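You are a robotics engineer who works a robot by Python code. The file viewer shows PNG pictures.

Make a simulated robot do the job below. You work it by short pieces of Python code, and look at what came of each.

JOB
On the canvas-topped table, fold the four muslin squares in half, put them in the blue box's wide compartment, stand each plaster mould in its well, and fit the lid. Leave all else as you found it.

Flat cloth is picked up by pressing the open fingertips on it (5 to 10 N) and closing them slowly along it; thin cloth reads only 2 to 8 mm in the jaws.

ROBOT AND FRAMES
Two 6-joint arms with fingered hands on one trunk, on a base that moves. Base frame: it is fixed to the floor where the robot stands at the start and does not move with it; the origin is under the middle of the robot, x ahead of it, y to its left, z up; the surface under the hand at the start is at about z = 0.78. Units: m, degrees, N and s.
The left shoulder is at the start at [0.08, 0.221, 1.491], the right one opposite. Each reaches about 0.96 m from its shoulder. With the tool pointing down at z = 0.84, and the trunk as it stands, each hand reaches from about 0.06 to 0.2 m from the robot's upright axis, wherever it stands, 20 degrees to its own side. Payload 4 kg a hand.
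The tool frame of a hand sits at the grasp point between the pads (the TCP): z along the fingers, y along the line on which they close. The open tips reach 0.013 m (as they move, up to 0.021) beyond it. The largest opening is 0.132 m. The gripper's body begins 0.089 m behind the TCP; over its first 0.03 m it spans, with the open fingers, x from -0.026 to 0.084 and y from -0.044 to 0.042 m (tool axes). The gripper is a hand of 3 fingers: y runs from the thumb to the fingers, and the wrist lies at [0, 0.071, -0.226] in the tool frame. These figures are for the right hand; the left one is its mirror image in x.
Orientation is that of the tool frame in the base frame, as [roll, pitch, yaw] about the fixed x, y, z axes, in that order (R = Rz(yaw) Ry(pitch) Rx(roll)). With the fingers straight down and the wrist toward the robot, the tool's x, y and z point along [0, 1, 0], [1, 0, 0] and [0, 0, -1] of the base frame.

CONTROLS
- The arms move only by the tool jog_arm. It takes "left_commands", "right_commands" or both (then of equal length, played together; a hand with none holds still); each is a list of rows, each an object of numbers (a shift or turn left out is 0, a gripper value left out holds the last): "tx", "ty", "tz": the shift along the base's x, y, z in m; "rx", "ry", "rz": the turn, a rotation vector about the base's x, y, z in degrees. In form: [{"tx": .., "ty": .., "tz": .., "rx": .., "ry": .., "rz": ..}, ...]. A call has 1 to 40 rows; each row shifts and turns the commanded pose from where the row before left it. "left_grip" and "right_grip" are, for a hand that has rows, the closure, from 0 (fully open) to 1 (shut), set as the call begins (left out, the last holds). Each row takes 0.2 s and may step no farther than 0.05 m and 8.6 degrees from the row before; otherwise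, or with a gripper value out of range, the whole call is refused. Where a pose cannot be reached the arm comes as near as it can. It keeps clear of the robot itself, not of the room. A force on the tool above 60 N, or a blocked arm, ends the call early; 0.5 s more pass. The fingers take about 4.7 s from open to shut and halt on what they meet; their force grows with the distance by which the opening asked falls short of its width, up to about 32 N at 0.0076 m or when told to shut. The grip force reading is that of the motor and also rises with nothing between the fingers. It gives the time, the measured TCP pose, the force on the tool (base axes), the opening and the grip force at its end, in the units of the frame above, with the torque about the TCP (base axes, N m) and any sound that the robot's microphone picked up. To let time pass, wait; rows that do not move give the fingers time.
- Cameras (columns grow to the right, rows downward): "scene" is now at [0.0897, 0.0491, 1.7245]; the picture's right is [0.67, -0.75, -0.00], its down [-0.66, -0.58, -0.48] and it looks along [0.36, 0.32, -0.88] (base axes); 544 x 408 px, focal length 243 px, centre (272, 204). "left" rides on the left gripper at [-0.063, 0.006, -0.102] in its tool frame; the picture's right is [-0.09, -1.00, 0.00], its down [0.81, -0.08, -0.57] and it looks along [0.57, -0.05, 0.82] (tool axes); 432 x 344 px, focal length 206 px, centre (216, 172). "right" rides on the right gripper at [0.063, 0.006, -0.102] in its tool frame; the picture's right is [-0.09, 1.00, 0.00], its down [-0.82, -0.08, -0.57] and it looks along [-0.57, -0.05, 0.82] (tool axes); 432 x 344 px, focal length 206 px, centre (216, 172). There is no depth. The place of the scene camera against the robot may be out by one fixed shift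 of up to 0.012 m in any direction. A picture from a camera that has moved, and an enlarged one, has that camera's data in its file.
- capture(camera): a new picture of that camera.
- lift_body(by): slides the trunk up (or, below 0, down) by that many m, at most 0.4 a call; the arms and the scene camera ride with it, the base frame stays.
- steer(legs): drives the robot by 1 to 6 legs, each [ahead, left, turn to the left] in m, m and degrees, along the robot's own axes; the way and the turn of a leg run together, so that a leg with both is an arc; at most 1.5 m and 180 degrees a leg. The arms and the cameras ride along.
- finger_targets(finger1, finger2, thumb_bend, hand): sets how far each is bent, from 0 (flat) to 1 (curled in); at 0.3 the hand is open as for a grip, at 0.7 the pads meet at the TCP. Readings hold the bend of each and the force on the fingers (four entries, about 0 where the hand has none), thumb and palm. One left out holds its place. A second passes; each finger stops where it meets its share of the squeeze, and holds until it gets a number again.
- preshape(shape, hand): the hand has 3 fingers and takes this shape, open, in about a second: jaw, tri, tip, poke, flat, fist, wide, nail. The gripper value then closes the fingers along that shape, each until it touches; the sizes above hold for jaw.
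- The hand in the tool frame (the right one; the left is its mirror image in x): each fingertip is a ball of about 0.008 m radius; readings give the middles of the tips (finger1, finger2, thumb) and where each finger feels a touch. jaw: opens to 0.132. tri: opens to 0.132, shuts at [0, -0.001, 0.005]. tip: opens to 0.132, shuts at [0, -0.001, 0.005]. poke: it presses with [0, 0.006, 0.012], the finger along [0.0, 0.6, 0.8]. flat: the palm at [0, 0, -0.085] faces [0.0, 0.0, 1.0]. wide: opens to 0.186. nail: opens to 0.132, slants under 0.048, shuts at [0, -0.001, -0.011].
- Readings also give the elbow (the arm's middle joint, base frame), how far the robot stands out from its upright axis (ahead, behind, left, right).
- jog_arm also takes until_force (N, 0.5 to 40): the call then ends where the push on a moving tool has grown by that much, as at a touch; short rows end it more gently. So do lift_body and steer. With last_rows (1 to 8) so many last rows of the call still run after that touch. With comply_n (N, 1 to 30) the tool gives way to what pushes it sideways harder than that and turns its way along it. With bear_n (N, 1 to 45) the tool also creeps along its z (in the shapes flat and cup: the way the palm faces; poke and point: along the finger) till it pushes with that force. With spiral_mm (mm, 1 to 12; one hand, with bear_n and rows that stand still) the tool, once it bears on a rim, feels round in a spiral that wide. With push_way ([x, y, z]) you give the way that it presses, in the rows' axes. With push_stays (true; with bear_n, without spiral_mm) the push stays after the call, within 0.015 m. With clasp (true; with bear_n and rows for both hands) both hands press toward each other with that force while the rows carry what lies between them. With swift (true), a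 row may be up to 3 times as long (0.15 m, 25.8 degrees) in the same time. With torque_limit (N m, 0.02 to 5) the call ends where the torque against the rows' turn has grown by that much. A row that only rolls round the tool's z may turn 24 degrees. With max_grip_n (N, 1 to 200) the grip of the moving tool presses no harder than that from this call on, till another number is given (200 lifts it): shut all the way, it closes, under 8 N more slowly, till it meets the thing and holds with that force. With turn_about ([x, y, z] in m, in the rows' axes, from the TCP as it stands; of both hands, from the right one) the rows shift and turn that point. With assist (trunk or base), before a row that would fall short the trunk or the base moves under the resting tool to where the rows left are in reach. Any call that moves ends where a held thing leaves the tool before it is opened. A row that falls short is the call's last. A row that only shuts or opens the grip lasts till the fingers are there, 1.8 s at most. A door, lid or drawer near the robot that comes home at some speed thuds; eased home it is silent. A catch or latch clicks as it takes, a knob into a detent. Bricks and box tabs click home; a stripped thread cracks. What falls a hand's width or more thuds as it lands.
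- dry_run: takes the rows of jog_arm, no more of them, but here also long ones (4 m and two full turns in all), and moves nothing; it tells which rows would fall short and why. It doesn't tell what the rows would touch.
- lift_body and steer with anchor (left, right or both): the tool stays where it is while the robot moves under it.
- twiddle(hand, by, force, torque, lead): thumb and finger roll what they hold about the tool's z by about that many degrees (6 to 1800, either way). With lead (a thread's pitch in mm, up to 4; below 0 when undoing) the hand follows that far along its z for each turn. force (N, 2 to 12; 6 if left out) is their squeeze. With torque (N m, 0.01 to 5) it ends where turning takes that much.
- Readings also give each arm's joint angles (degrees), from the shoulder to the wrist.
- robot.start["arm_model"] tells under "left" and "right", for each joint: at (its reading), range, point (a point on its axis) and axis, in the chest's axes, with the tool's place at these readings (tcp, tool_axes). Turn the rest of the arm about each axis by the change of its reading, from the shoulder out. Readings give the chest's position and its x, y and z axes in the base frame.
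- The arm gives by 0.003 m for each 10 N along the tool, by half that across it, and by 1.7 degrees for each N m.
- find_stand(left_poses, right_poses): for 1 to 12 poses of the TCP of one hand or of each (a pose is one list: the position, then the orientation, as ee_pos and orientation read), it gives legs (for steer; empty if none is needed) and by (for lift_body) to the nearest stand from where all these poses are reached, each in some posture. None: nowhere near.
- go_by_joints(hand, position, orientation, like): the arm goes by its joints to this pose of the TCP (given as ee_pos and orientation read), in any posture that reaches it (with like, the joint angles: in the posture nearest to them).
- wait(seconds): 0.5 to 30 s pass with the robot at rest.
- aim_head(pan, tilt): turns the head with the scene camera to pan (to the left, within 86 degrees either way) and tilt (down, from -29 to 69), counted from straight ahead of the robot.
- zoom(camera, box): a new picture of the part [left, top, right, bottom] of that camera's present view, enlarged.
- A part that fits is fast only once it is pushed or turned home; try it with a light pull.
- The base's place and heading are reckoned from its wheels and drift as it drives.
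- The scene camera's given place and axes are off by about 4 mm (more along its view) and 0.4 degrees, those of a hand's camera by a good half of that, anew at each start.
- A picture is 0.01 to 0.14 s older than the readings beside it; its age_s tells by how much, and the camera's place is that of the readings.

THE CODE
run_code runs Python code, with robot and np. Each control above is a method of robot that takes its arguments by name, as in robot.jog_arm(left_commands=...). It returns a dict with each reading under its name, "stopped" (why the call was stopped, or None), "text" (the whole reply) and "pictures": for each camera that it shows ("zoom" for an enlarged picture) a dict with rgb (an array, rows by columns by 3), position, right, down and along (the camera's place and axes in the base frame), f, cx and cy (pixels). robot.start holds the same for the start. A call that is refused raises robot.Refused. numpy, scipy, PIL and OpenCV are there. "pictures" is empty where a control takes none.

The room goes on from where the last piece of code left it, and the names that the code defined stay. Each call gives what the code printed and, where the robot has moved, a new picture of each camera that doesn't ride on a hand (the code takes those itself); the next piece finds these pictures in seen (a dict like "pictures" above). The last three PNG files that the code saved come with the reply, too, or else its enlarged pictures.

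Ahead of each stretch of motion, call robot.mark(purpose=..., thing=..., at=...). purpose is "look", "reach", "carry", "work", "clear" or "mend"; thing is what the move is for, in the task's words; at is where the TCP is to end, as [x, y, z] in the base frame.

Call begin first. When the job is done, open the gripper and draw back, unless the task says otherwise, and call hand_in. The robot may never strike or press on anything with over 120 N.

Request:
begin()

```text
The code runs in /workdir/runs/start0.
t: 0.0
left_ee_pos: [0.7289, 0.2216, 0.9606]
left_orientation: [151.3, 0.0, 90.0]
left_wrist_force: [0.0, 0.0, 0.0]
left_ft_torque: [0.0, 0.0, 0.0]
left_gripper_width: 0.1319
left_gripper_force: 0.0
left_shape: jaw
left_bend: [0.3, 0.3, 0.3]
left_finger forces: [0.0, 0.0, 0.0, 0.0, 0.1, 0.1]
left_fingertips: [[-0.0121, 0.0737, 0.0047], [0.012, 0.0735, 0.005], [0.0003, -0.0751, 0.0041]]
left_joint angles: [0.0, 36.8, 0.0, 56.5, 0.0, -104.4, 0.0]
left_elbow: [0.335, 0.221, 1.213]
right_ee_pos: [0.5646, 0.0549, 0.9219]
right_orientation: [-179.9, 0.1, 90.0]
right_wrist_force: [0.0, 0.0, 0.0]
right_ft_torque: [0.0, 0.0, 0.0]
right_gripper_width: 0.1319
right_gripper_force: 0.1
right_shape: jaw
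right_bend: [0.3, 0.3, 0.3]
right_finger forces: [0.1, 0.0, 0.0, 0.0, 0.0, 0.0]
right_fingertips: [[0.0118, 0.0735, 0.0058], [-0.0114, 0.0743, 0.0047], [0.001, -0.0752, 0.0034]]
right_joint angles: [-26.5, 43.5, 0.0, 36.7, 18.5, -115.8, 29.2]
right_elbow: [0.336, -0.093, 1.245]
trunk travel left (down, up): [-0.744, 0.096]
robot x, y, heading: [0.0015, 0.0007, -0.0]
stands out: [0.81, 0.29, 0.29, 0.32]
chest position: [0.0053, 0.0012, 1.491]
chest axes: [[1.0, 0.0, -0.0035], [0.0, 1.0, -0.0008], [0.0035, 0.0008, 1.0]]
head pan, tilt: [41.7, 61.1]
at 0 s; pictures: scene
```

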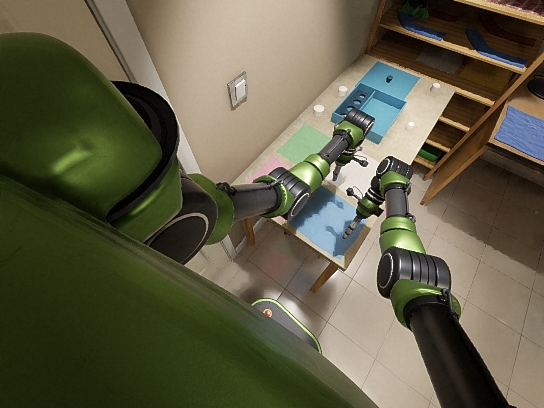

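```python
from PIL import Image
import numpy as np, json
def save(p,name,scale=1):
    im=Image.fromarray(np.asarray(p['rgb']).astype(np.uint8))
    if scale!=1: im=im.resize((int(im.width*scale),int(im.height*scale)),Image.LANCZOS)
    im.save(name)
print(robot.start.keys())
print(json.dumps(robot.start['arm_model'])[:3000])
z=robot.zoom(camera='scene',box=[230,40,470,280])
print(z['text'])
p=z['pictures']['zoom']; print({k:v for k,v in p.items() if k!='rgb'},p['rgb'].shape)
save(p,'z0.png',2)
l=robot.capture(camera='left');r=robot.capture(camera='right')
save(l['pictures']['left'],'l.png',2);save(r['pictures']['right'],'r.png',2)
print(l['text'])
```

```text
dict_keys(['stopped', 'text', 't', 'left_ee_pos', 'left_orientation', 'left_wrist_force', 'left_ft_torque', 'left_gripper_width', 'left_gripper_force', 'left_shape', 'left_bend', 'left_finger forces', 'left_fingertips', 'left_joint angles', 'left_elbow', 'right_ee_pos', 'right_orientation', 'right_wrist_force', 'right_ft_torque', 'right_gripper_width', 'right_gripper_force', 'right_shape', 'right_bend', 'right_finger forces', 'right_fingertips', 'right_joint angles', 'right_elbow', 'trunk travel left (down, up)', 'robot x, y, heading', 'stands out', 'chest position', 'chest axes', 'head pan, tilt', 'pictures', 'arm_model'])
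{"left": {"at": [-0.01, 36.76, 0.0, 56.55, -0.03, -104.42, -0.02], "range": [[-107.0, 107.0], [-66.0, 124.0], [0.0, 0.0], [2.0, 147.0], [-164.0, 164.0], [-115.0, 115.0], [-172.0, 172.0]], "point": [[0.0744, 0.2196, 0.1042], [0.0747, 0.2196, 0.0006], [0.1424, 0.2197, -0.0893], [0.3305, 0.2198, -0.2762], [0.4421, 0.2198, -0.3074], [0.6742, 0.2198, -0.2932], [0.661, 0.2199, -0.3619]], "axis": [[-0.0035, -0.0008, 1.0], [-0.0001, -1.0, -0.0008], [0.0, 0.0, 0.0], [-0.0001, -1.0, -0.0008], [-0.9981, 0.0002, -0.0612], [-0.0001, -1.0, -0.0014], [0.1893, -0.0014, 0.9819]], "slides": [false, false, false, false, false, false, false], "tcp": [0.7221, 0.2201, -0.5247], "tool_axes": [[0.0004, 1.0, 0.0013], [0.8739, -0.001, 0.4861], [0.4861, 0.001, -0.8739]]}, "right": {"at": [-26.51, 43.53, 0.0, 36.69, 18.5, -115.8, 29.22], "range": [[-107.0, 107.0], [-66.0, 124.0], [0.0, 0.0], [2.0, 147.0], [-164.0, 164.0], [-115.0, 115.0], [-172.0, 172.0]], "point": [[0.0744, -0.2221, 0.1038], [0.0747, -0.222, 0.0002], [0.1444, -0.1874, -0.0811], [0.3313, -0.0943, -0.2445], [0.4223, -0.049, -0.3001], [0.6275, 0.0534, -0.3389], [0.5828, 0.0534, -0.3927]], "axis": [[0.0035, 0.0008, -1.0], [0.4463, -0.8949, 0.0009], [0.0, 0.0, 0.0], [0.4463, -0.8949, 0.0009], [0.8824, 0.44, -0.1664], [0.3761, -0.8724, -0.3121], [-0.6384, 0.0001, -0.7697]], "slides": [false, false, false, false, false, false, false], "tcp": [0.5581, 0.0535, -0.5649], "tool_axes": [[-0.0005, 1.0, 0.0006], [1.0, 0.0005, 0.0057], [0.0057, 0.0006, -1.0]]}}
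1.70 times; it has an f, cx and cy of its own
{'position': array([0.0897, 0.0491, 1.7245]), 'right': array([ 0.6651, -0.7468, -0.0018]), 'down': array([-0.6555, -0.5826, -0.4805]), 'along': array([ 0.3578,  0.3207, -0.877 ]), 'f': 413.3, 'cx': 139.4, 'cy': 278.8, 'age_s': 0.039} (408, 544, 3)
taken
at 0 s; pictures: z0.png, l.png, r.png
```

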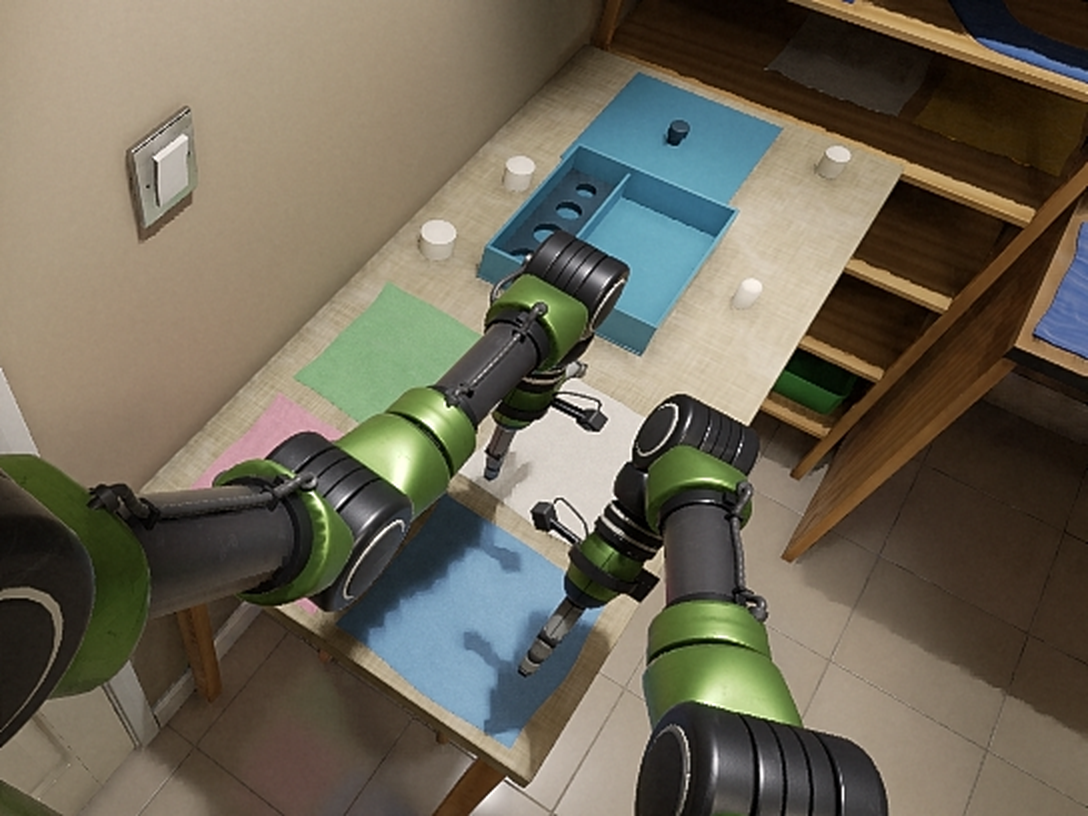

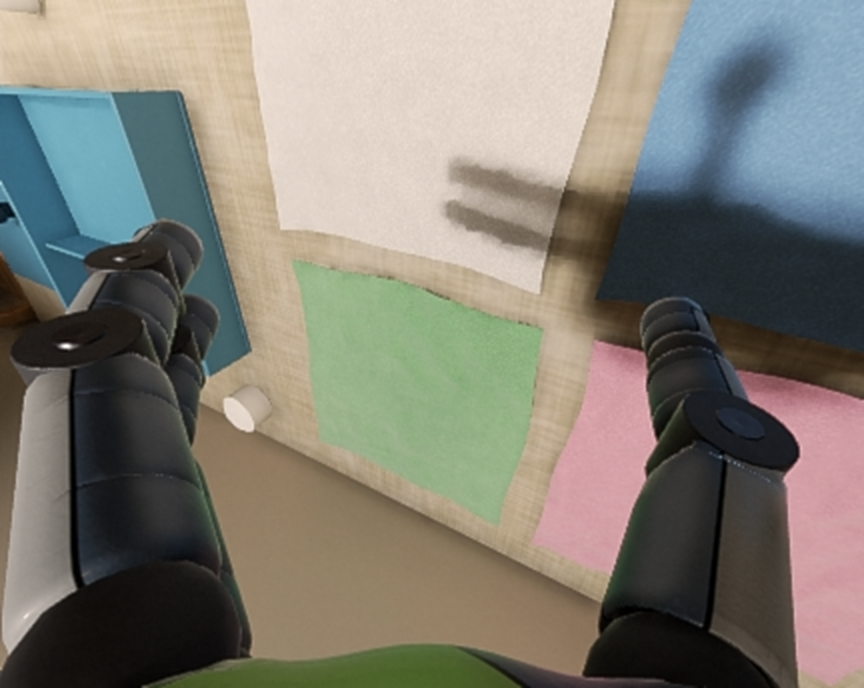

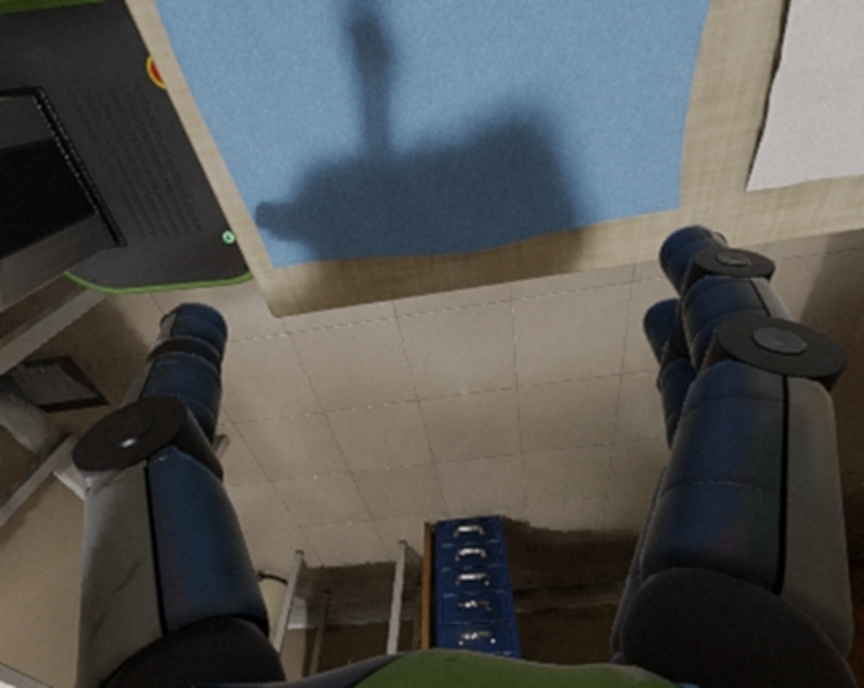

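```python
import cv2
from scipy.spatial.transform import Rotation as Rot
def ray(p,u,v):
    d=np.array(p['along'])+np.array(p['right'])*(u-p['cx'])/p['f']+np.array(p['down'])*(v-p['cy'])/p['f']
    return np.array(p['position']),d
def bp(p,u,v,z=0.78):
    o,d=ray(p,u,v); return o+d*(z-o[2])/d[2]
def proj(p,X):
    X=np.asarray(X,float)-np.array(p['position'])
    a=X@np.array(p['along'])
    return np.stack([p['cx']+p['f']*(X@np.array(p['right']))/a, p['cy']+p['f']*(X@np.array(p['down']))/a],-1)
def topdown(p,x0,x1,y0,y1,z=0.78,res=0.001,grid=0.1,name=None):
    # image: up = +x, left = +y
    xs=np.arange(x1,x0,-res); ys=np.arange(y1,y0,-res)
    Y,X=np.meshgrid(ys,xs)
    P=np.stack([X,Y,np.full_like(X,z)],-1)
    uv=proj(p,P).astype(np.float32)
    a=(P-np.array(p['position']))@np.array(p['along'])
    uv[a<=0]=-1
    im=cv2.remap(np.asarray(p['rgb']).astype(np.uint8),uv[...,0],uv[...,1],cv2.INTER_CUBIC)
    im=np.ascontiguousarray(im)
    if grid:
        ov=im.copy()
        for x in np.arange(np.ceil(x0/grid)*grid,x1,grid):
            r=int(round((x1-x)/res)); cv2.line(ov,(0,r),(im.shape[1],r),(255,0,0),1); cv2.putText(im,'%.2f'%x,(2,r-2),0,0.4,(255,255,0),1);cv2.putText(ov,'%.2f'%x,(2,r-2),0,0.4,(255,255,0),1)
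        for y in np.arange(np.ceil(y0/grid)*grid,y1,grid):
            c=int(round((y1-y)/res)); cv2.line(ov,(c,0),(c,im.shape[0]),(255,0,0),1); cv2.putText(im,'%.2f'%y,(c+2,12),0,0.4,(255,255,0),1);cv2.putText(ov,'%.2f'%y,(c+2,12),0,0.4,(255,255,0),1)
        im=cv2.addWeighted(ov,0.4,im,0.6,0)
    if name: Image.fromarray(im).save(name)
    return im
Z0=p; L0=l['pictures']['left']; R0=r['pictures']['right']; S0=robot.start['pictures']['scene']
topdown(Z0,0.3,1.8,-0.2,0.8,res=0.00125,name='t0.png')
z=robot.zoom(camera='scene',box=[320,50,450,150]); Z1=z['pictures']['zoom']; save(Z1,'z1.png',2)
topdown(L0,0.3,1.3,-0.1,0.8,res=0.00125,name='t1.png');
```

```text
at 0 s; pictures: t0.png, z1.png, t1.png
```

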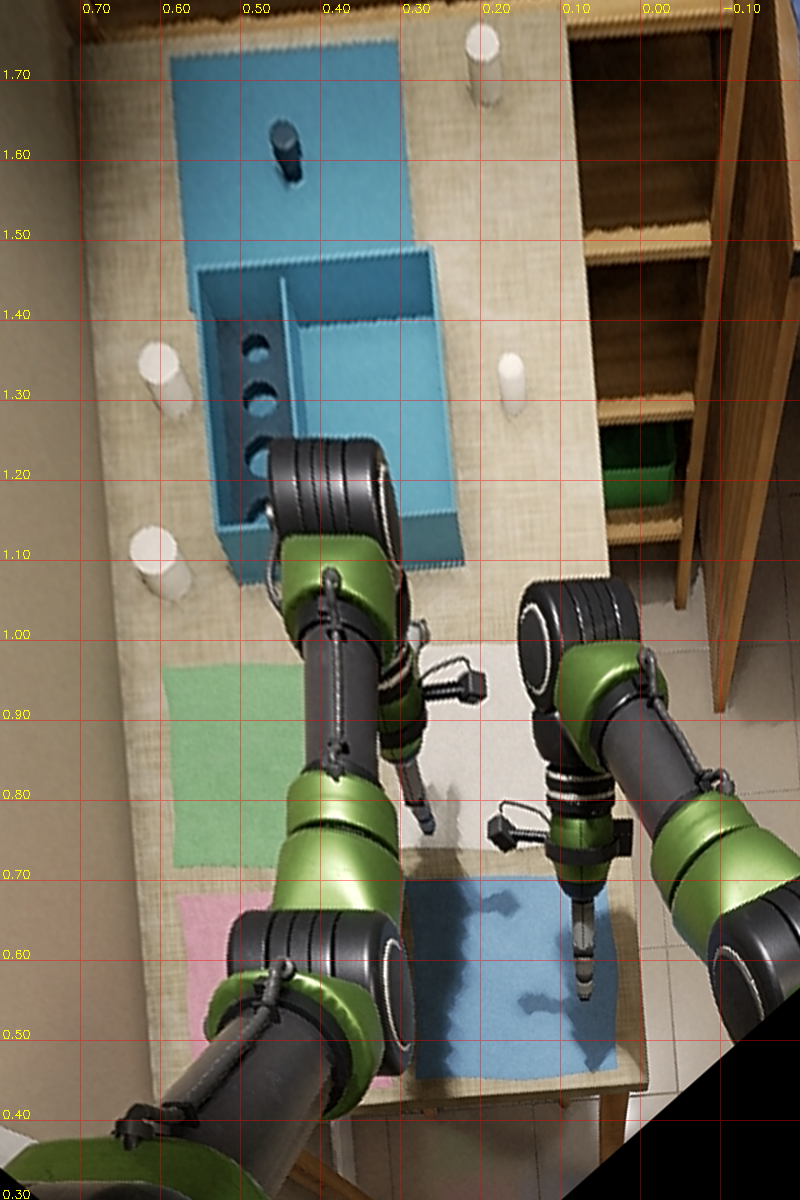

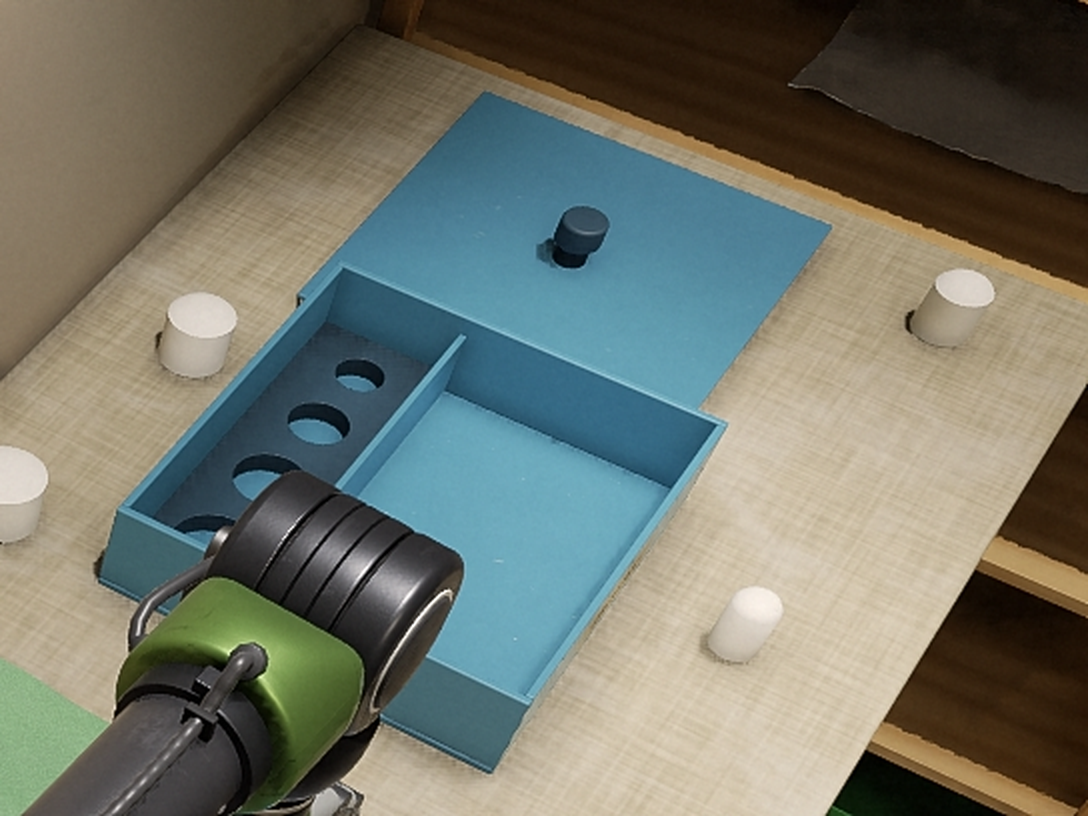

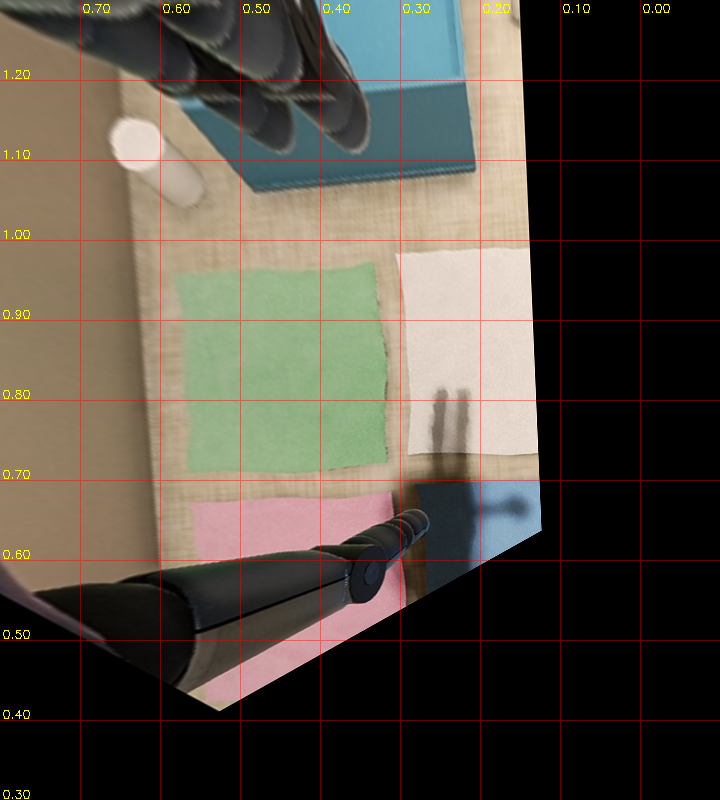

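```python
robot.mark(purpose='look',thing='floor beside the table',at=[0.5646,0.0549,0.9219])
r=robot.aim_head(pan=-20,tilt=45)
print(r['text']); print(r['pictures'].keys())
S1=robot.capture(camera='scene')['pictures']['scene']; save(S1,'s1.png',2)
topdown(S1,-0.3,2.5,-1.8,0.8,z=0.0,res=0.003,grid=0.2,name='f1.png');
topdown(S0,-0.3,2.5,-1.8,0.8,z=0.0,res=0.003,grid=0.2,name='f0.png');
```

```text
t: 1.7
left_ee_pos: [0.7288, 0.2211, 0.9604]
left_orientation: [151.4, 0.1, 90.0]
left_wrist_force: [0.0, 0.1, 0.0]
left_ft_torque: [-0.02, 0.01, -0.02]
left_gripper_width: 0.1319
left_gripper_force: 0.1
left_shape: jaw
left_bend: [0.3, 0.3, 0.3]
left_finger forces: [0.0, 0.0, 0.0, 0.0, 0.0, 0.0]
left_fingertips: [[-0.0121, 0.0737, 0.0047], [0.012, 0.0735, 0.005], [0.0003, -0.0751, 0.0041]]
left_joint angles: [0.0, 36.8, 0.0, 56.5, 0.0, -104.4, 0.0]
left_elbow: [0.335, 0.221, 1.213]
right_ee_pos: [0.5649, 0.0547, 0.9216]
right_orientation: [-179.8, 0.1, 90.0]
right_wrist_force: [0.5, 0.2, -0.3]
right_ft_torque: [-0.03, 0.08, 0.01]
right_gripper_width: 0.1319
right_gripper_force: 0.0
right_shape: jaw
right_bend: [0.3, 0.3, 0.3]
right_finger forces: [0.0, 0.0, 0.0, 0.1, 0.1, 0.0]
right_fingertips: [[0.0118, 0.0735, 0.0058], [-0.0114, 0.0743, 0.0047], [0.001, -0.0752, 0.0034]]
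right_joint angles: [-26.5, 43.7, 0.0, 36.3, 18.5, -115.7, 29.1]
right_elbow: [0.337, -0.093, 1.246]
trunk travel left (down, up): [-0.744, 0.096]
robot x, y, heading: [0.0015, 0.0007, -0.0]
stands out: [0.81, 0.29, 0.29, 0.32]
chest position: [0.0053, 0.0012, 1.491]
chest axes: [[1.0, 0.0, -0.0036], [0.0, 1.0, -0.0008], [0.0036, 0.0008, 1.0]]
head pan, tilt: [-19.9, 45.0]
dict_keys([])
at 2 s; pictures: scene, s1.png, f1.png, f0.png
```

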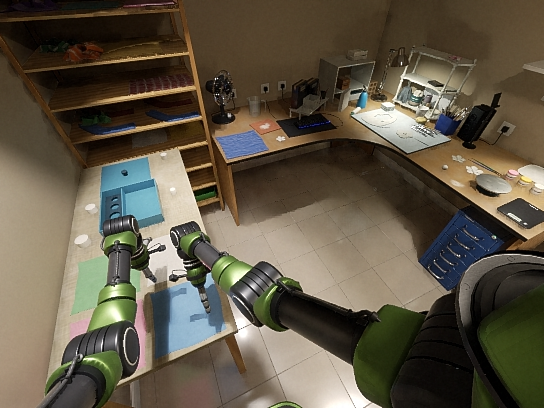

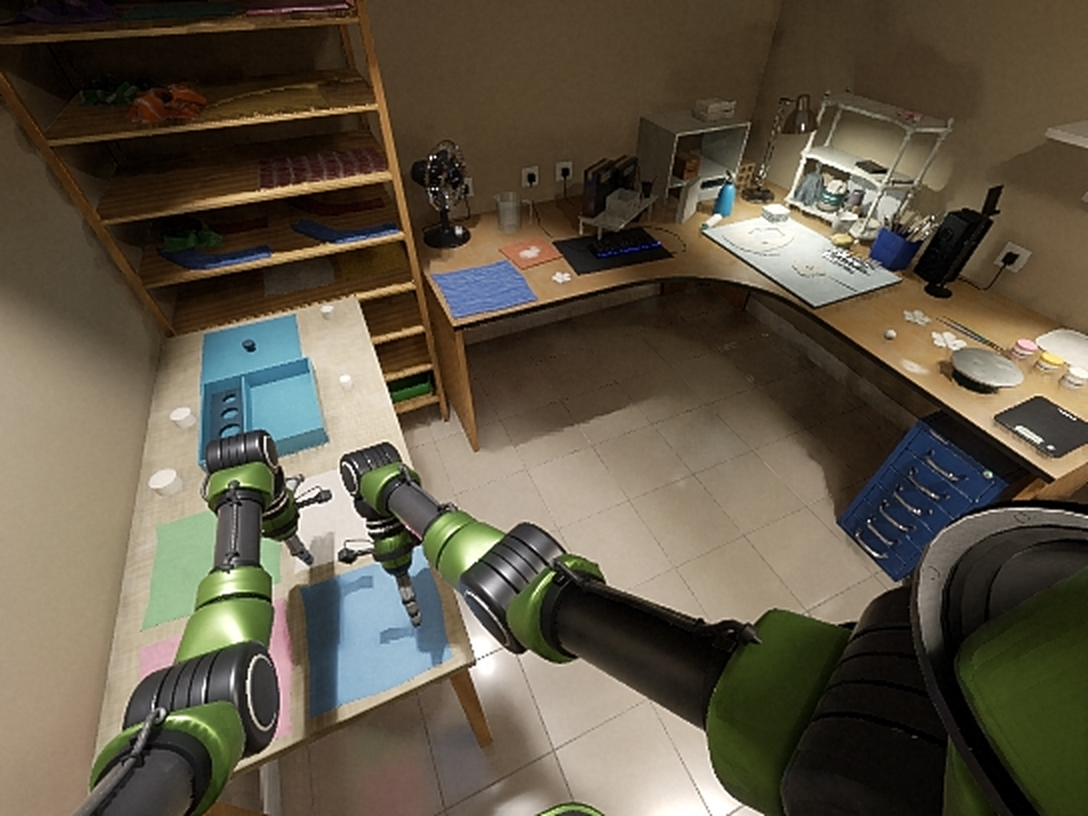

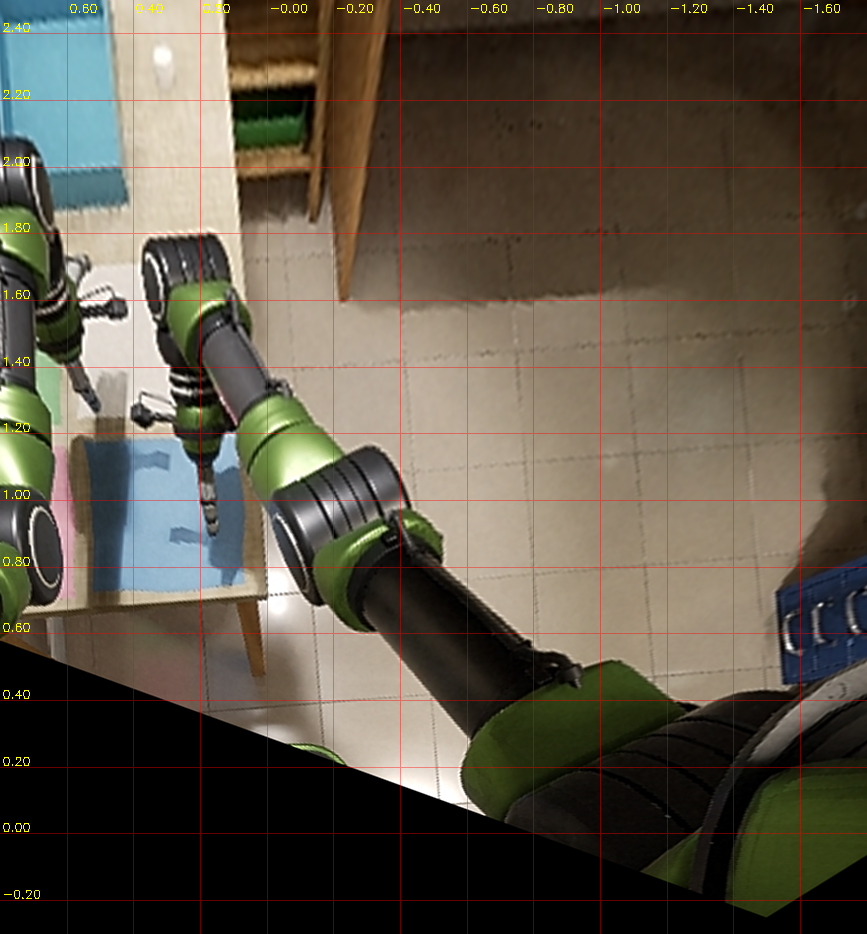

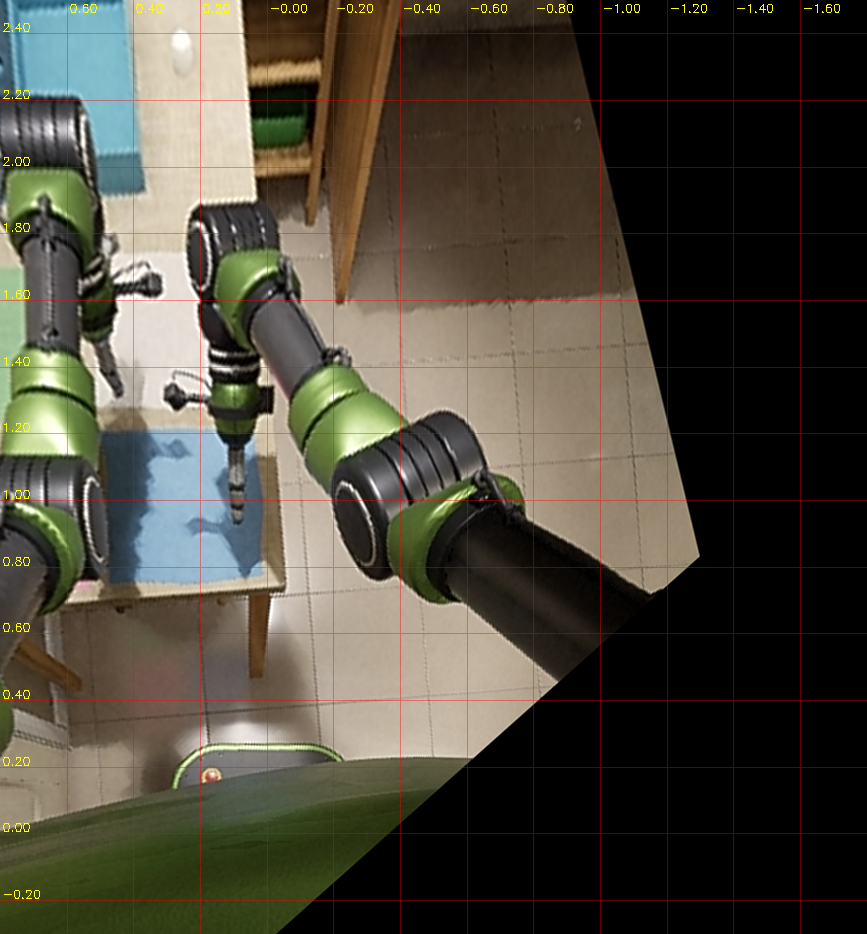

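```python
AM=robot.start['arm_model']
from scipy.optimize import least_squares
def rotm(a,deg):
    a=np.asarray(a,float); n=np.linalg.norm(a)
    if n<1e-6: return np.eye(3)
    a=a/n; t=np.radians(deg); K=np.array([[0,-a[2],a[1]],[a[2],0,-a[0]],[-a[1],a[0],0]])
    return np.eye(3)+np.sin(t)*K+(1-np.cos(t))*K@K
def fk(hand,q,full=False):
    m=AM[hand]; R=np.eye(3); t=np.zeros(3); pts=[]; axs=[]
    for i in range(7):
        p=np.array(m['point'][i]); a=np.array(m['axis'][i])
        pts.append(R@p+t); axs.append(R@a)
        Ri=rotm(a,q[i]-m['at'][i]); ti=p-Ri@p
        t=R@ti+t; R=R@Ri
    P=R@np.array(m['tcp'])+t; Rt=R@np.array(m['tool_axes']).T
    if full: return P,Rt,np.array(pts),np.array(axs)
    return P,Rt
IDX=[0,1,3,4,5,6]
def ik(hand,P,R,q0,iters=40):
    m=AM[hand]; lo=np.array(m['range'])[:,0]; hi=np.array(m['range'])[:,1]
    q=np.clip(np.array(q0,float),lo,hi)
    for k in range(iters):
        p,r,pts,axs=fk(hand,q,True)
        ep=P-p; er=Rot.from_matrix(R@r.T).as_rotvec()
        if np.linalg.norm(ep)<2e-4 and np.linalg.norm(er)<2e-3: break
        J=np.array([np.r_[np.cross(axs[i],p-pts[i]),0.3*axs[i]] for i in IDX]).T
        e=np.r_[ep,0.3*er]
        dq=np.degrees(J.T@np.linalg.solve(J@J.T+1e-4*np.eye(6),e))
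        s=np.abs(dq).max()
        if s>25: dq*=25/s
        q[IDX]+=dq; q=np.clip(q,lo,hi)
    p,r=fk(hand,q)
    return q,np.linalg.norm(P-p),np.degrees(np.linalg.norm(Rot.from_matrix(R@r.T).as_rotvec()))
def Rrpy(r,p,y): return Rot.from_euler('xyz',[r,p,y],degrees=True).as_matrix()
def margin(hand,q):
    rg=np.array(AM[hand]['range']); return min(min(q[i]-rg[i,0],rg[i,1]-q[i]) for i in IDX)
for h in ['left','right']:
    P,R,pts,axs=fk(h,np.zeros(7),True); print(h,np.round(P,3),np.round(R,2),np.round(pts,3),np.round(axs,2),sep='\n')
# reach for right hand, tool down, for yaws
for cz in [1.49,1.35,1.2,1.1]:
  print('chest z',cz)
  for yaw in [90,45,0,-45,-70,-90,-110,-135,180,135]:
    s=''
    for x in np.arange(0.3,0.92,0.04):
        best=None
        for q0 in ([-10,40,0,60,0,-80,0],[-10,40,0,60,40,-80,120],[-10,40,0,60,-40,-80,-120],[-10,40,0,60,140,60,0],[-10,40,0,60,-140,60,0]):
            q,e,er=ik('right',np.array([x,-0.10,0.79-cz]),Rrpy(180,0,yaw),q0,25)
            if e<0.002 and er<1:
                mg=margin('right',q)
                if best is None or mg>best: best=mg
        s+=' %3d'%best if best is not None else '   .'
    print('%5d'%yaw,s)
print('     ',' '.join('%3d'%round(x*100) for x in np.arange(0.3,0.92,0.04)))
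```

```text
left
[ 0.169  0.22  -0.934]
[[-0.    0.76  0.65]
 [ 1.   -0.    0.  ]
 [ 0.    0.65 -0.76]]
[[ 0.074  0.22   0.104]
 [ 0.075  0.22   0.001]
 [ 0.075  0.22  -0.112]
 [ 0.114  0.22  -0.374]
 [ 0.076  0.22  -0.484]
 [ 0.077  0.22  -0.716]
 [ 0.077  0.22  -0.786]]
[[-0. -0.  1.]
 [ 0. -1. -0.]
 [ 0.  0.  0.]
 [ 0. -1. -0.]
 [-0. -0.  1.]
 [-0. -1. -0.]
 [-0. -0.  1.]]
right
[ 0.169 -0.221 -0.935]
[[ 0.    0.76  0.65]
 [ 1.   -0.    0.  ]
 [ 0.    0.65 -0.76]]
[[ 0.074 -0.222  0.104]
 [ 0.075 -0.222  0.   ]
 [ 0.075 -0.222 -0.112]
 [ 0.114 -0.222 -0.375]
 [ 0.076 -0.222 -0.484]
 [ 0.077 -0.221 -0.717]
 [ 0.077 -0.221 -0.787]]
[[ 0.  0. -1.]
 [-0. -1. -0.]
 [ 0.  0.  0.]
 [-0. -1. -0.]
 [ 0.  0. -1.]
 [-0. -1. -0.]
 [ 0.  0. -1.]]
chest z 1.49
   90    .   .   .   0   2   7   .   .   .   .   .   .   .   .   .   .
   45   14  13  12  13  14  16  21   .   .   .   .   .   .   .   .   .
    0   42  40  38  38  38  39  40  40   .   .   .   .   .   .   .   .
  -45   27  31  33  36  37  39  41  44  44  19   .   .   .   .   .   .
  -70   11   2   .   .   .   0   1   4   6  11   .   .   .   .   .   .
  -90   40  38  31  26  23  20  18  17  17  19   .   .   .   .   .   .
 -110   43  47  52  53  50  48  47  47  43  20   .   .   .   .   .   .
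 -135   34  37  39  42  44  47  50  49  32   .   .   .   .   .   .   .
  180    9  11  13  15  18  22  26  18   .   .   .   .   .   .   .   .
  135    .   .   .   0   3   8  10   .   .   .   .   .   .   .   .   .
chest z 1.35
   90    .   .   .   .   .   .   .   .   .   .   .   .   .   .   .   .
   45    .   .   .   .   .   .   .   0   5  10   .   .   .   .   .   .
    0   23  22  20  20  19  20  21  23  25  29  29   .   .   .   .   .
  -45   17  21  23  24  26  27  29  30  32  34  37  35   .   .   .   .
  -70    5   0   .   .   .   .   .   0   1   3   4   7   .   .   .   .
  -90   19  23  21  17  14  12  10   9   8   7   7   8   .   .   .   .
 -110   21  25  29  33  37  35  33  33  32  33  34  37   .   .   .   .
 -135   16  19  21  23  25  28  30  33  36  40  45  12   .   .   .   .
  180    .   .   .   .   .   1   4   8  13  19   .   .   .   .   .   .
  135    .   .   .   .   .   .   .   .   .   .   .   .   .   .   .   .
chest z 1.2
   90    .   .   .   .   .   .   .   .   .   .   .   .   .   .   .   .
   45    .   .   .   .   .   .   .   .   .   .   .   .   .   .   .   .
    0    2   1   0   0   1   2   3   5   8  11  15  21   .   .   .   .
  -45    .   2   7  13  16  18  19  21  22  24  27  29  33  10   .   .
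  -70    .   .   .   .   .   .   .   .   0   0   1   2   4   6   .   .
  -90    .   2   7  10   8   6   5   4   4   3   3   3   3   4   .   .
 -110    1   5  10  15  17  19  21  23  23  23  24  25  27  19   .   .
 -135    .   .   1   3   6   8  11  14  18  21  26  31  36   .   .   .
  180    .   .   .   .   .   .   .   .   .   0   5  16   .   .   .   .
  135    .   .   .   .   .   .   .   .   .   .   0   .   .   .   .   .
chest z 1.1
   90    .   .   .   .   .   .   .   .   .   .   .   .   .   .   .   .
   45    .   .   .   .   .   .   .   .   .   .   .   1   .   .   .   .
    0    .   .   .   .   .   .   .   .   .   2   6  11  20   .   .   .
  -45    .   .   0   1   3   6   8  11  15  18  21  24  27  32   .   .
  -70    .   .   .   .   .   .   .   .   .   .   0   1   2   4   .   .
  -90    .   .   0   2   3   3   2   2   2   1   1   1   2   2   .   .
 -110    .   .   .   .   1   4   7  11  15  18  19  20  22  25   .   .
 -135    .   .   .   .   .   .   0   3   7  11  15  21  28  12   .   .
  180    .   .   .   .   .   .   .   .   .   .   .   3   .   .   .   .
  135    .   .   .   .   .   .   .   .   .   .   .   .   .   .   .   .
       30  34  38  42  46  50  54  58  62  66  70  74  78  82  86  90
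at 2 s; pictures: none, as the robot has not moved
```

```python
topdown(R0,-1.2,1.4,-1.9,0.5,z=0.0,res=0.003,grid=0.2,name='f2.png');
z=robot.zoom(camera='scene',box=[30,130,270,400]); Z2=z['pictures']['zoom']; save(Z2,'z2.png',2)
topdown(Z2,0.3,1.9,-0.4,0.8,res=0.0014,name='t2.png');
```

```text
at 2 s; pictures: f2.png, z2.png, t2.png
```

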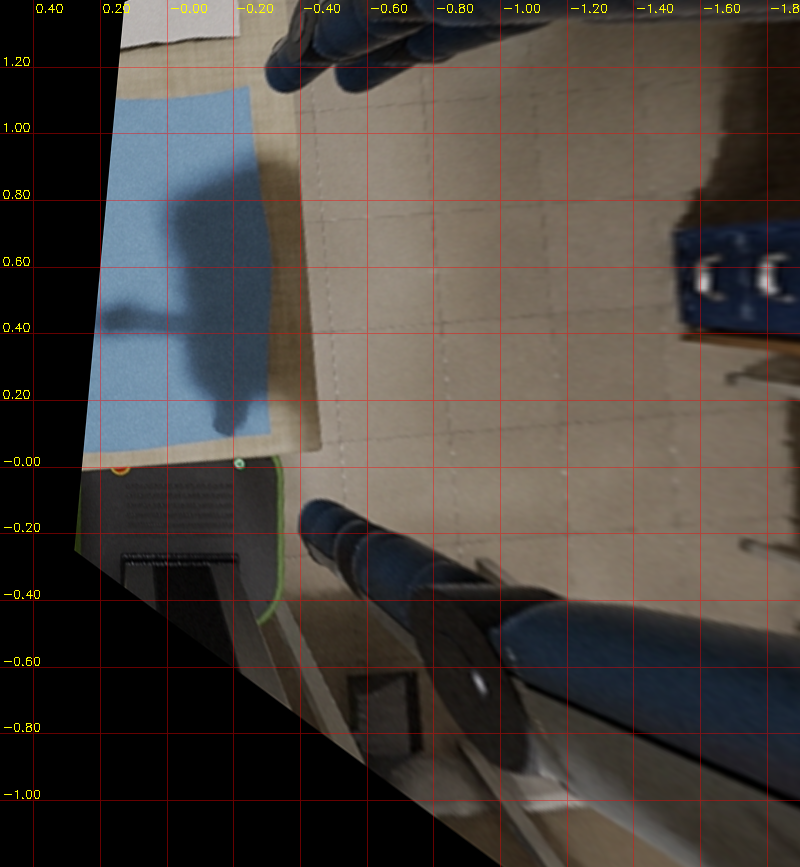

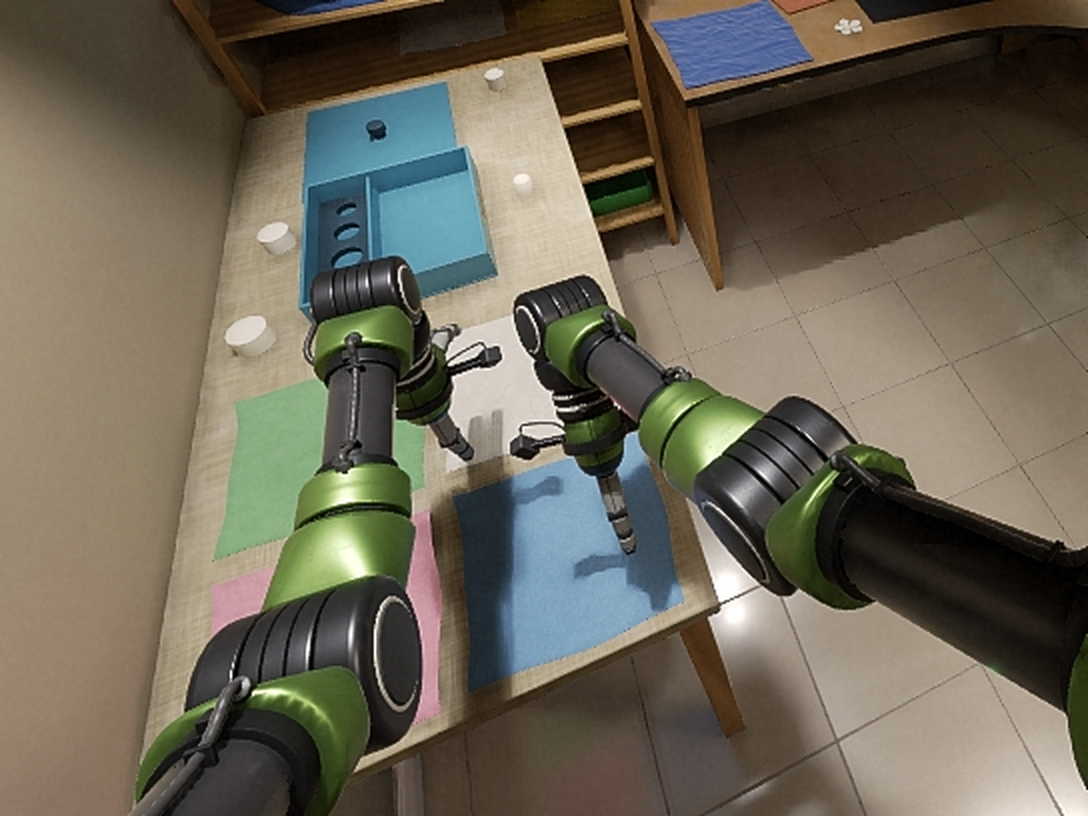

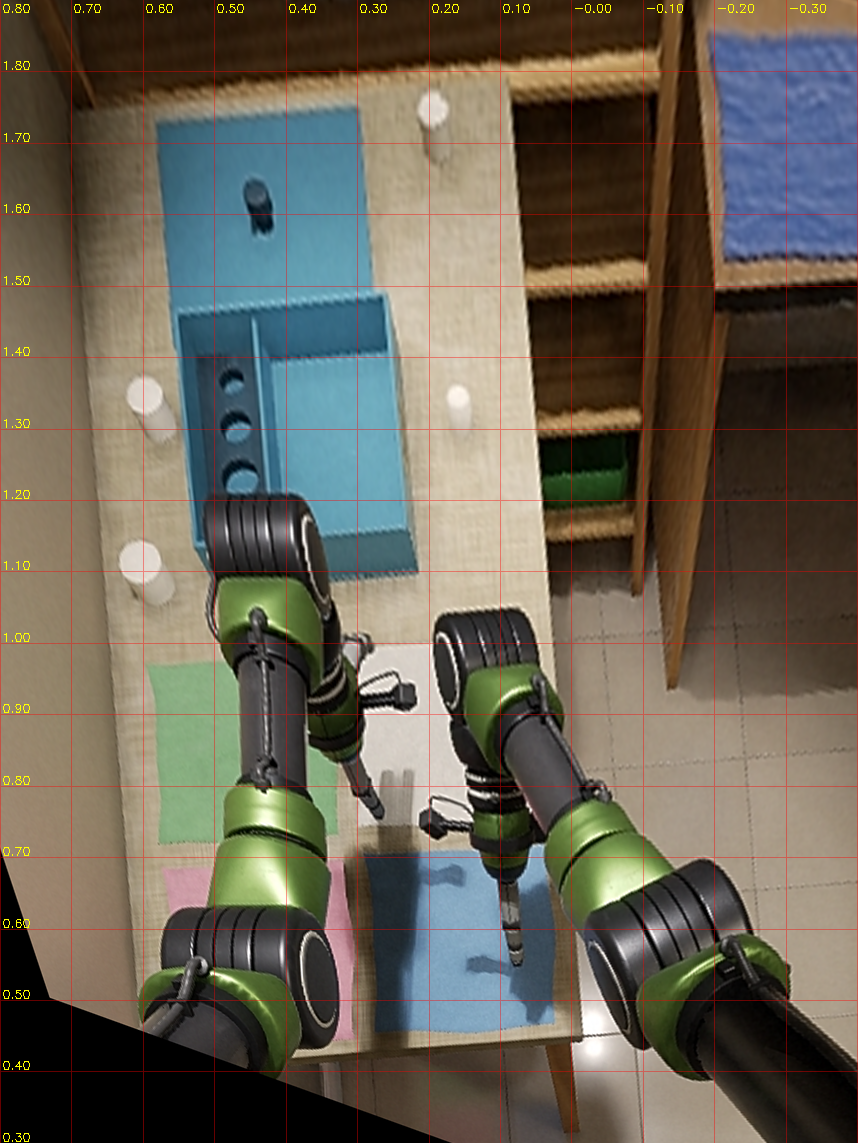

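```python
def allik(hand,P,R):
    out=[]
    for j5 in (-150,-60,0,60,150):
      for j6 in (-60,60):
        for j7 in (-150,-60,60,150):
            q,e,er=ik(hand,np.array(P),R,[0,40,0,60,j5,j6,j7],30)
            if e<0.002 and er<1 and not any(np.abs(q-o).max()<5 for o in out): out.append(q)
    return out
np.set_printoptions(precision=3,suppress=True,linewidth=160)
for cz in (1.32,):
  for yaw in (-90,-100):
    for x in (0.36,0.5,0.62,0.74):
      for z in (0.79,0.96):
        print(cz,yaw,x,z,[np.round(q).astype(int).tolist() for q in allik('right',[x,-0.10,z-cz],Rrpy(180,0,yaw))])
print([np.round(q).astype(int).tolist() for q in allik('left',[0.5,0.10,0.79-1.32],Rrpy(180,0,-80))])
```

```text
1.32 -90 0.36 0.79 [[-30, -20, 0, 126, -20, -72, -150], [-30, -20, 0, 126, 160, 71, 30]]
1.32 -90 0.36 0.96 [[-30, -6, 0, 146, -19, -104, -161], [-30, -6, 0, 146, 161, 104, 19]]
1.32 -90 0.5 0.79 [[-19, 0, 0, 108, -13, -70, -161]]
1.32 -90 0.5 0.96 [[-19, 12, 0, 125, -12, -98, -167]]
1.32 -90 0.62 0.79 [[-14, 17, 0, 86, -10, -65, -164]]
1.32 -90 0.62 0.96 [[-14, 26, 0, 103, -9, -90, -169]]
1.32 -90 0.74 0.79 [[-12, 39, 0, 51, -10, -51, -165]]
1.32 -90 0.74 0.96 [[-12, 43, 0, 73, -8, -77, -169]]
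1.32 -100 0.36 0.79 [[-32, -19, 0, 126, -26, -76, -139], [-32, -19, 0, 126, 154, 76, 41]]
1.32 -100 0.36 0.96 [[-32, -5, 0, 145, -27, -107, -154], [-32, -5, 0, 145, 153, 107, 26]]
1.32 -100 0.5 0.79 [[-21, 1, 0, 107, -20, -73, -150], [-21, 1, 0, 107, 160, 73, 31]]
1.32 -100 0.5 0.96 [[-21, 12, 0, 124, -19, -100, -159], [-21, 12, 0, 124, 161, 100, 21]]
1.32 -100 0.62 0.79 [[-16, 18, 0, 85, -18, -67, -153], [-16, 18, 0, 85, 162, 67, 27]]
1.32 -100 0.62 0.96 [[-16, 27, 0, 102, -16, -91, -160], [-16, 27, 0, 102, 164, 91, 20]]
1.32 -100 0.74 0.79 [[-13, 39, 0, 50, -18, -53, -151], [-13, 40, 0, 50, 162, 53, 29]]
1.32 -100 0.74 0.96 [[-13, 43, 0, 72, -15, -78, -159]]
[[-20, 0, 0, 107, -20, -73, -150], [-20, 0, 0, 107, 160, 73, 30]]
at 2 s; pictures: none, as the robot has not moved
```

```python
ST={}
def upd(r):
    global ST
    ST=r; return r
def brief(r,keys=('ee_pos','orientation','wrist_force','gripper_width','gripper_force')):
    print('t',r['t'],'stopped',r['stopped'],'base',r['robot x, y, heading'],'chest',r['chest position'])
    for h in ('left','right'):
        print(' ',h,*[(k,r[h+'_'+k]) for k in keys],'q',r[h+'_joint angles'])
def twist_leg(cur,goal):
    th0=np.radians(cur[2]); d=np.array(goal[:2])-np.array(cur[:2])
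    d=np.array([[np.cos(th0),np.sin(th0)],[-np.sin(th0),np.cos(th0)]])@d
    w=np.radians(goal[2]-cur[2])
    if abs(w)<1e-4: return [float(d[0]),float(d[1]),0.0]
    V=np.array([[np.sin(w),-(1-np.cos(w))],[1-np.cos(w),np.sin(w)]])/w
    v=np.linalg.solve(V,d); return [float(v[0]),float(v[1]),float(np.degrees(w))]
leg=twist_leg([0.0015,0.0007,0],[0.612,-0.29,94.3]); print(leg)
robot.mark(purpose='reach',thing='muslin squares',at=[0.52,0.27,0.92])
r=upd(robot.steer(legs=[leg])); print(r['text'])
r=upd(robot.aim_head(pan=0,tilt=60))
```

```text
[0.22681363816430525, -0.7243059428790124, 94.3]
t: 6.3
left_ee_pos: [0.3487, 0.4183, 0.9604]
left_orientation: [151.4, 0.1, -176.5]
left_wrist_force: [0.8, 0.2, 0.1]
left_ft_torque: [-0.06, 0.12, 0.02]
left_gripper_width: 0.1319
left_gripper_force: 0.2
left_shape: jaw
left_bend: [0.3, 0.3, 0.3]
left_finger forces: [0.0, 0.0, 0.1, 0.0, 0.0, 0.0]
left_fingertips: [[-0.0121, 0.0737, 0.0047], [0.012, 0.0735, 0.005], [0.0003, -0.0751, 0.0041]]
left_joint angles: [0.0, 36.8, 0.0, 56.4, 0.0, -104.4, 0.0]
left_elbow: [0.374, 0.025, 1.214]
right_ee_pos: [0.5253, 0.2644, 0.9217]
right_orientation: [-179.8, 0.2, -176.5]
right_wrist_force: [-0.1, -0.1, 0.1]
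right_ft_torque: [0.03, -0.02, 0.01]
right_gripper_width: 0.1319
right_gripper_force: 0.1
right_shape: jaw
right_bend: [0.3, 0.3, 0.3]
right_finger forces: [0.1, 0.0, 0.0, 0.0, 0.0, 0.0]
right_fingertips: [[0.0118, 0.0735, 0.0058], [-0.0114, 0.0743, 0.0047], [0.001, -0.0752, 0.0034]]
right_joint angles: [-26.5, 43.7, 0.0, 36.4, 18.5, -115.7, 29.2]
right_elbow: [0.688, 0.046, 1.246]
trunk travel left (down, up): [-0.744, 0.096]
robot x, y, heading: [0.616, -0.2973, 93.6]
stands out: [0.81, 0.29, 0.3, 0.31]
chest position: [0.6126, -0.2906, 1.491]
chest axes: [[-0.061, 0.9981, -0.0035], [-0.9981, -0.061, -0.0016], [-0.0019, 0.0034, 1.0]]
head pan, tilt: [-19.9, 45.0]
cut short: leg 1
at 8 s; pictures: scene
```

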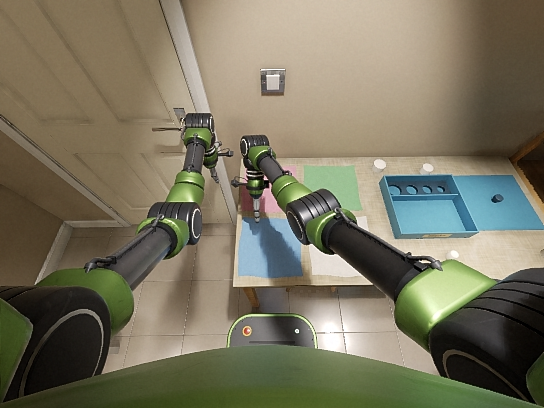

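```python
S2=seen['scene']; print({k:v for k,v in S2.items() if k!='rgb'}); print(ST['stopped'])
z=robot.zoom(camera='scene',box=[130,90,290,210]); Z3=z['pictures']['zoom']; save(Z3,'z3.png',2)
z=robot.zoom(camera='scene',box=[220,150,400,290]); Z4=z['pictures']['zoom']
def td(p,x0,x1,y0,y1,z=0.78,res=0.001,grid=0.1,name=None):
    # image: right = +x, up = +y
    xs=np.arange(x0,x1,res); ys=np.arange(y1,y0,-res)
    X,Y=np.meshgrid(xs,ys)
    P=np.stack([X,Y,np.full_like(X,z)],-1)
    uv=proj(p,P).astype(np.float32)
    a=(P-np.array(p['position']))@np.array(p['along'])
    uv[a<=0]=-1
    im=np.ascontiguousarray(cv2.remap(np.asarray(p['rgb']).astype(np.uint8),uv[...,0],uv[...,1],cv2.INTER_CUBIC))
    if grid:
        ov=im.copy()
        for x in np.arange(np.ceil(x0/grid)*grid,x1,grid):
            c=int(round((x-x0)/res)); cv2.line(ov,(c,0),(c,im.shape[0]),(255,0,0),1)
        for y in np.arange(np.ceil(y0/grid)*grid,y1,grid):
            r=int(round((y1-y)/res)); cv2.line(ov,(0,r),(im.shape[1],r),(255,0,0),1)
        im=cv2.addWeighted(ov,0.3,im,0.7,0)
        for x in np.arange(np.ceil(x0/grid)*grid,x1,grid):
            cv2.putText(im,'%.2f'%x,(int((x-x0)/res)+2,12),0,0.4,(255,255,0),1)
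        for y in np.arange(np.ceil(y0/grid)*grid,y1,grid):
            cv2.putText(im,'%.2f'%y,(2,int((y1-y)/res)-2),0,0.4,(255,255,0),1)
    if name: Image.fromarray(im).save(name)
    return im
td(Z4,0.35,1.15,-0.05,0.68,res=0.0008,name='t4.png')
Lc=robot.capture(camera='left')['pictures']['left']; save(Lc,'l.png',2)
```

```text
{'position': array([ 0.608, -0.187,  1.726]), 'right': array([0.998, 0.061, 0.001]), 'down': array([ 0.053, -0.867, -0.496]), 'along': array([-0.03 ,  0.495, -0.868]), 'f': 243.1, 'cx': 272.0, 'cy': 204.0, 'age_s': 0.048}
None
at 8 s; pictures: z3.png, t4.png, l.png
```

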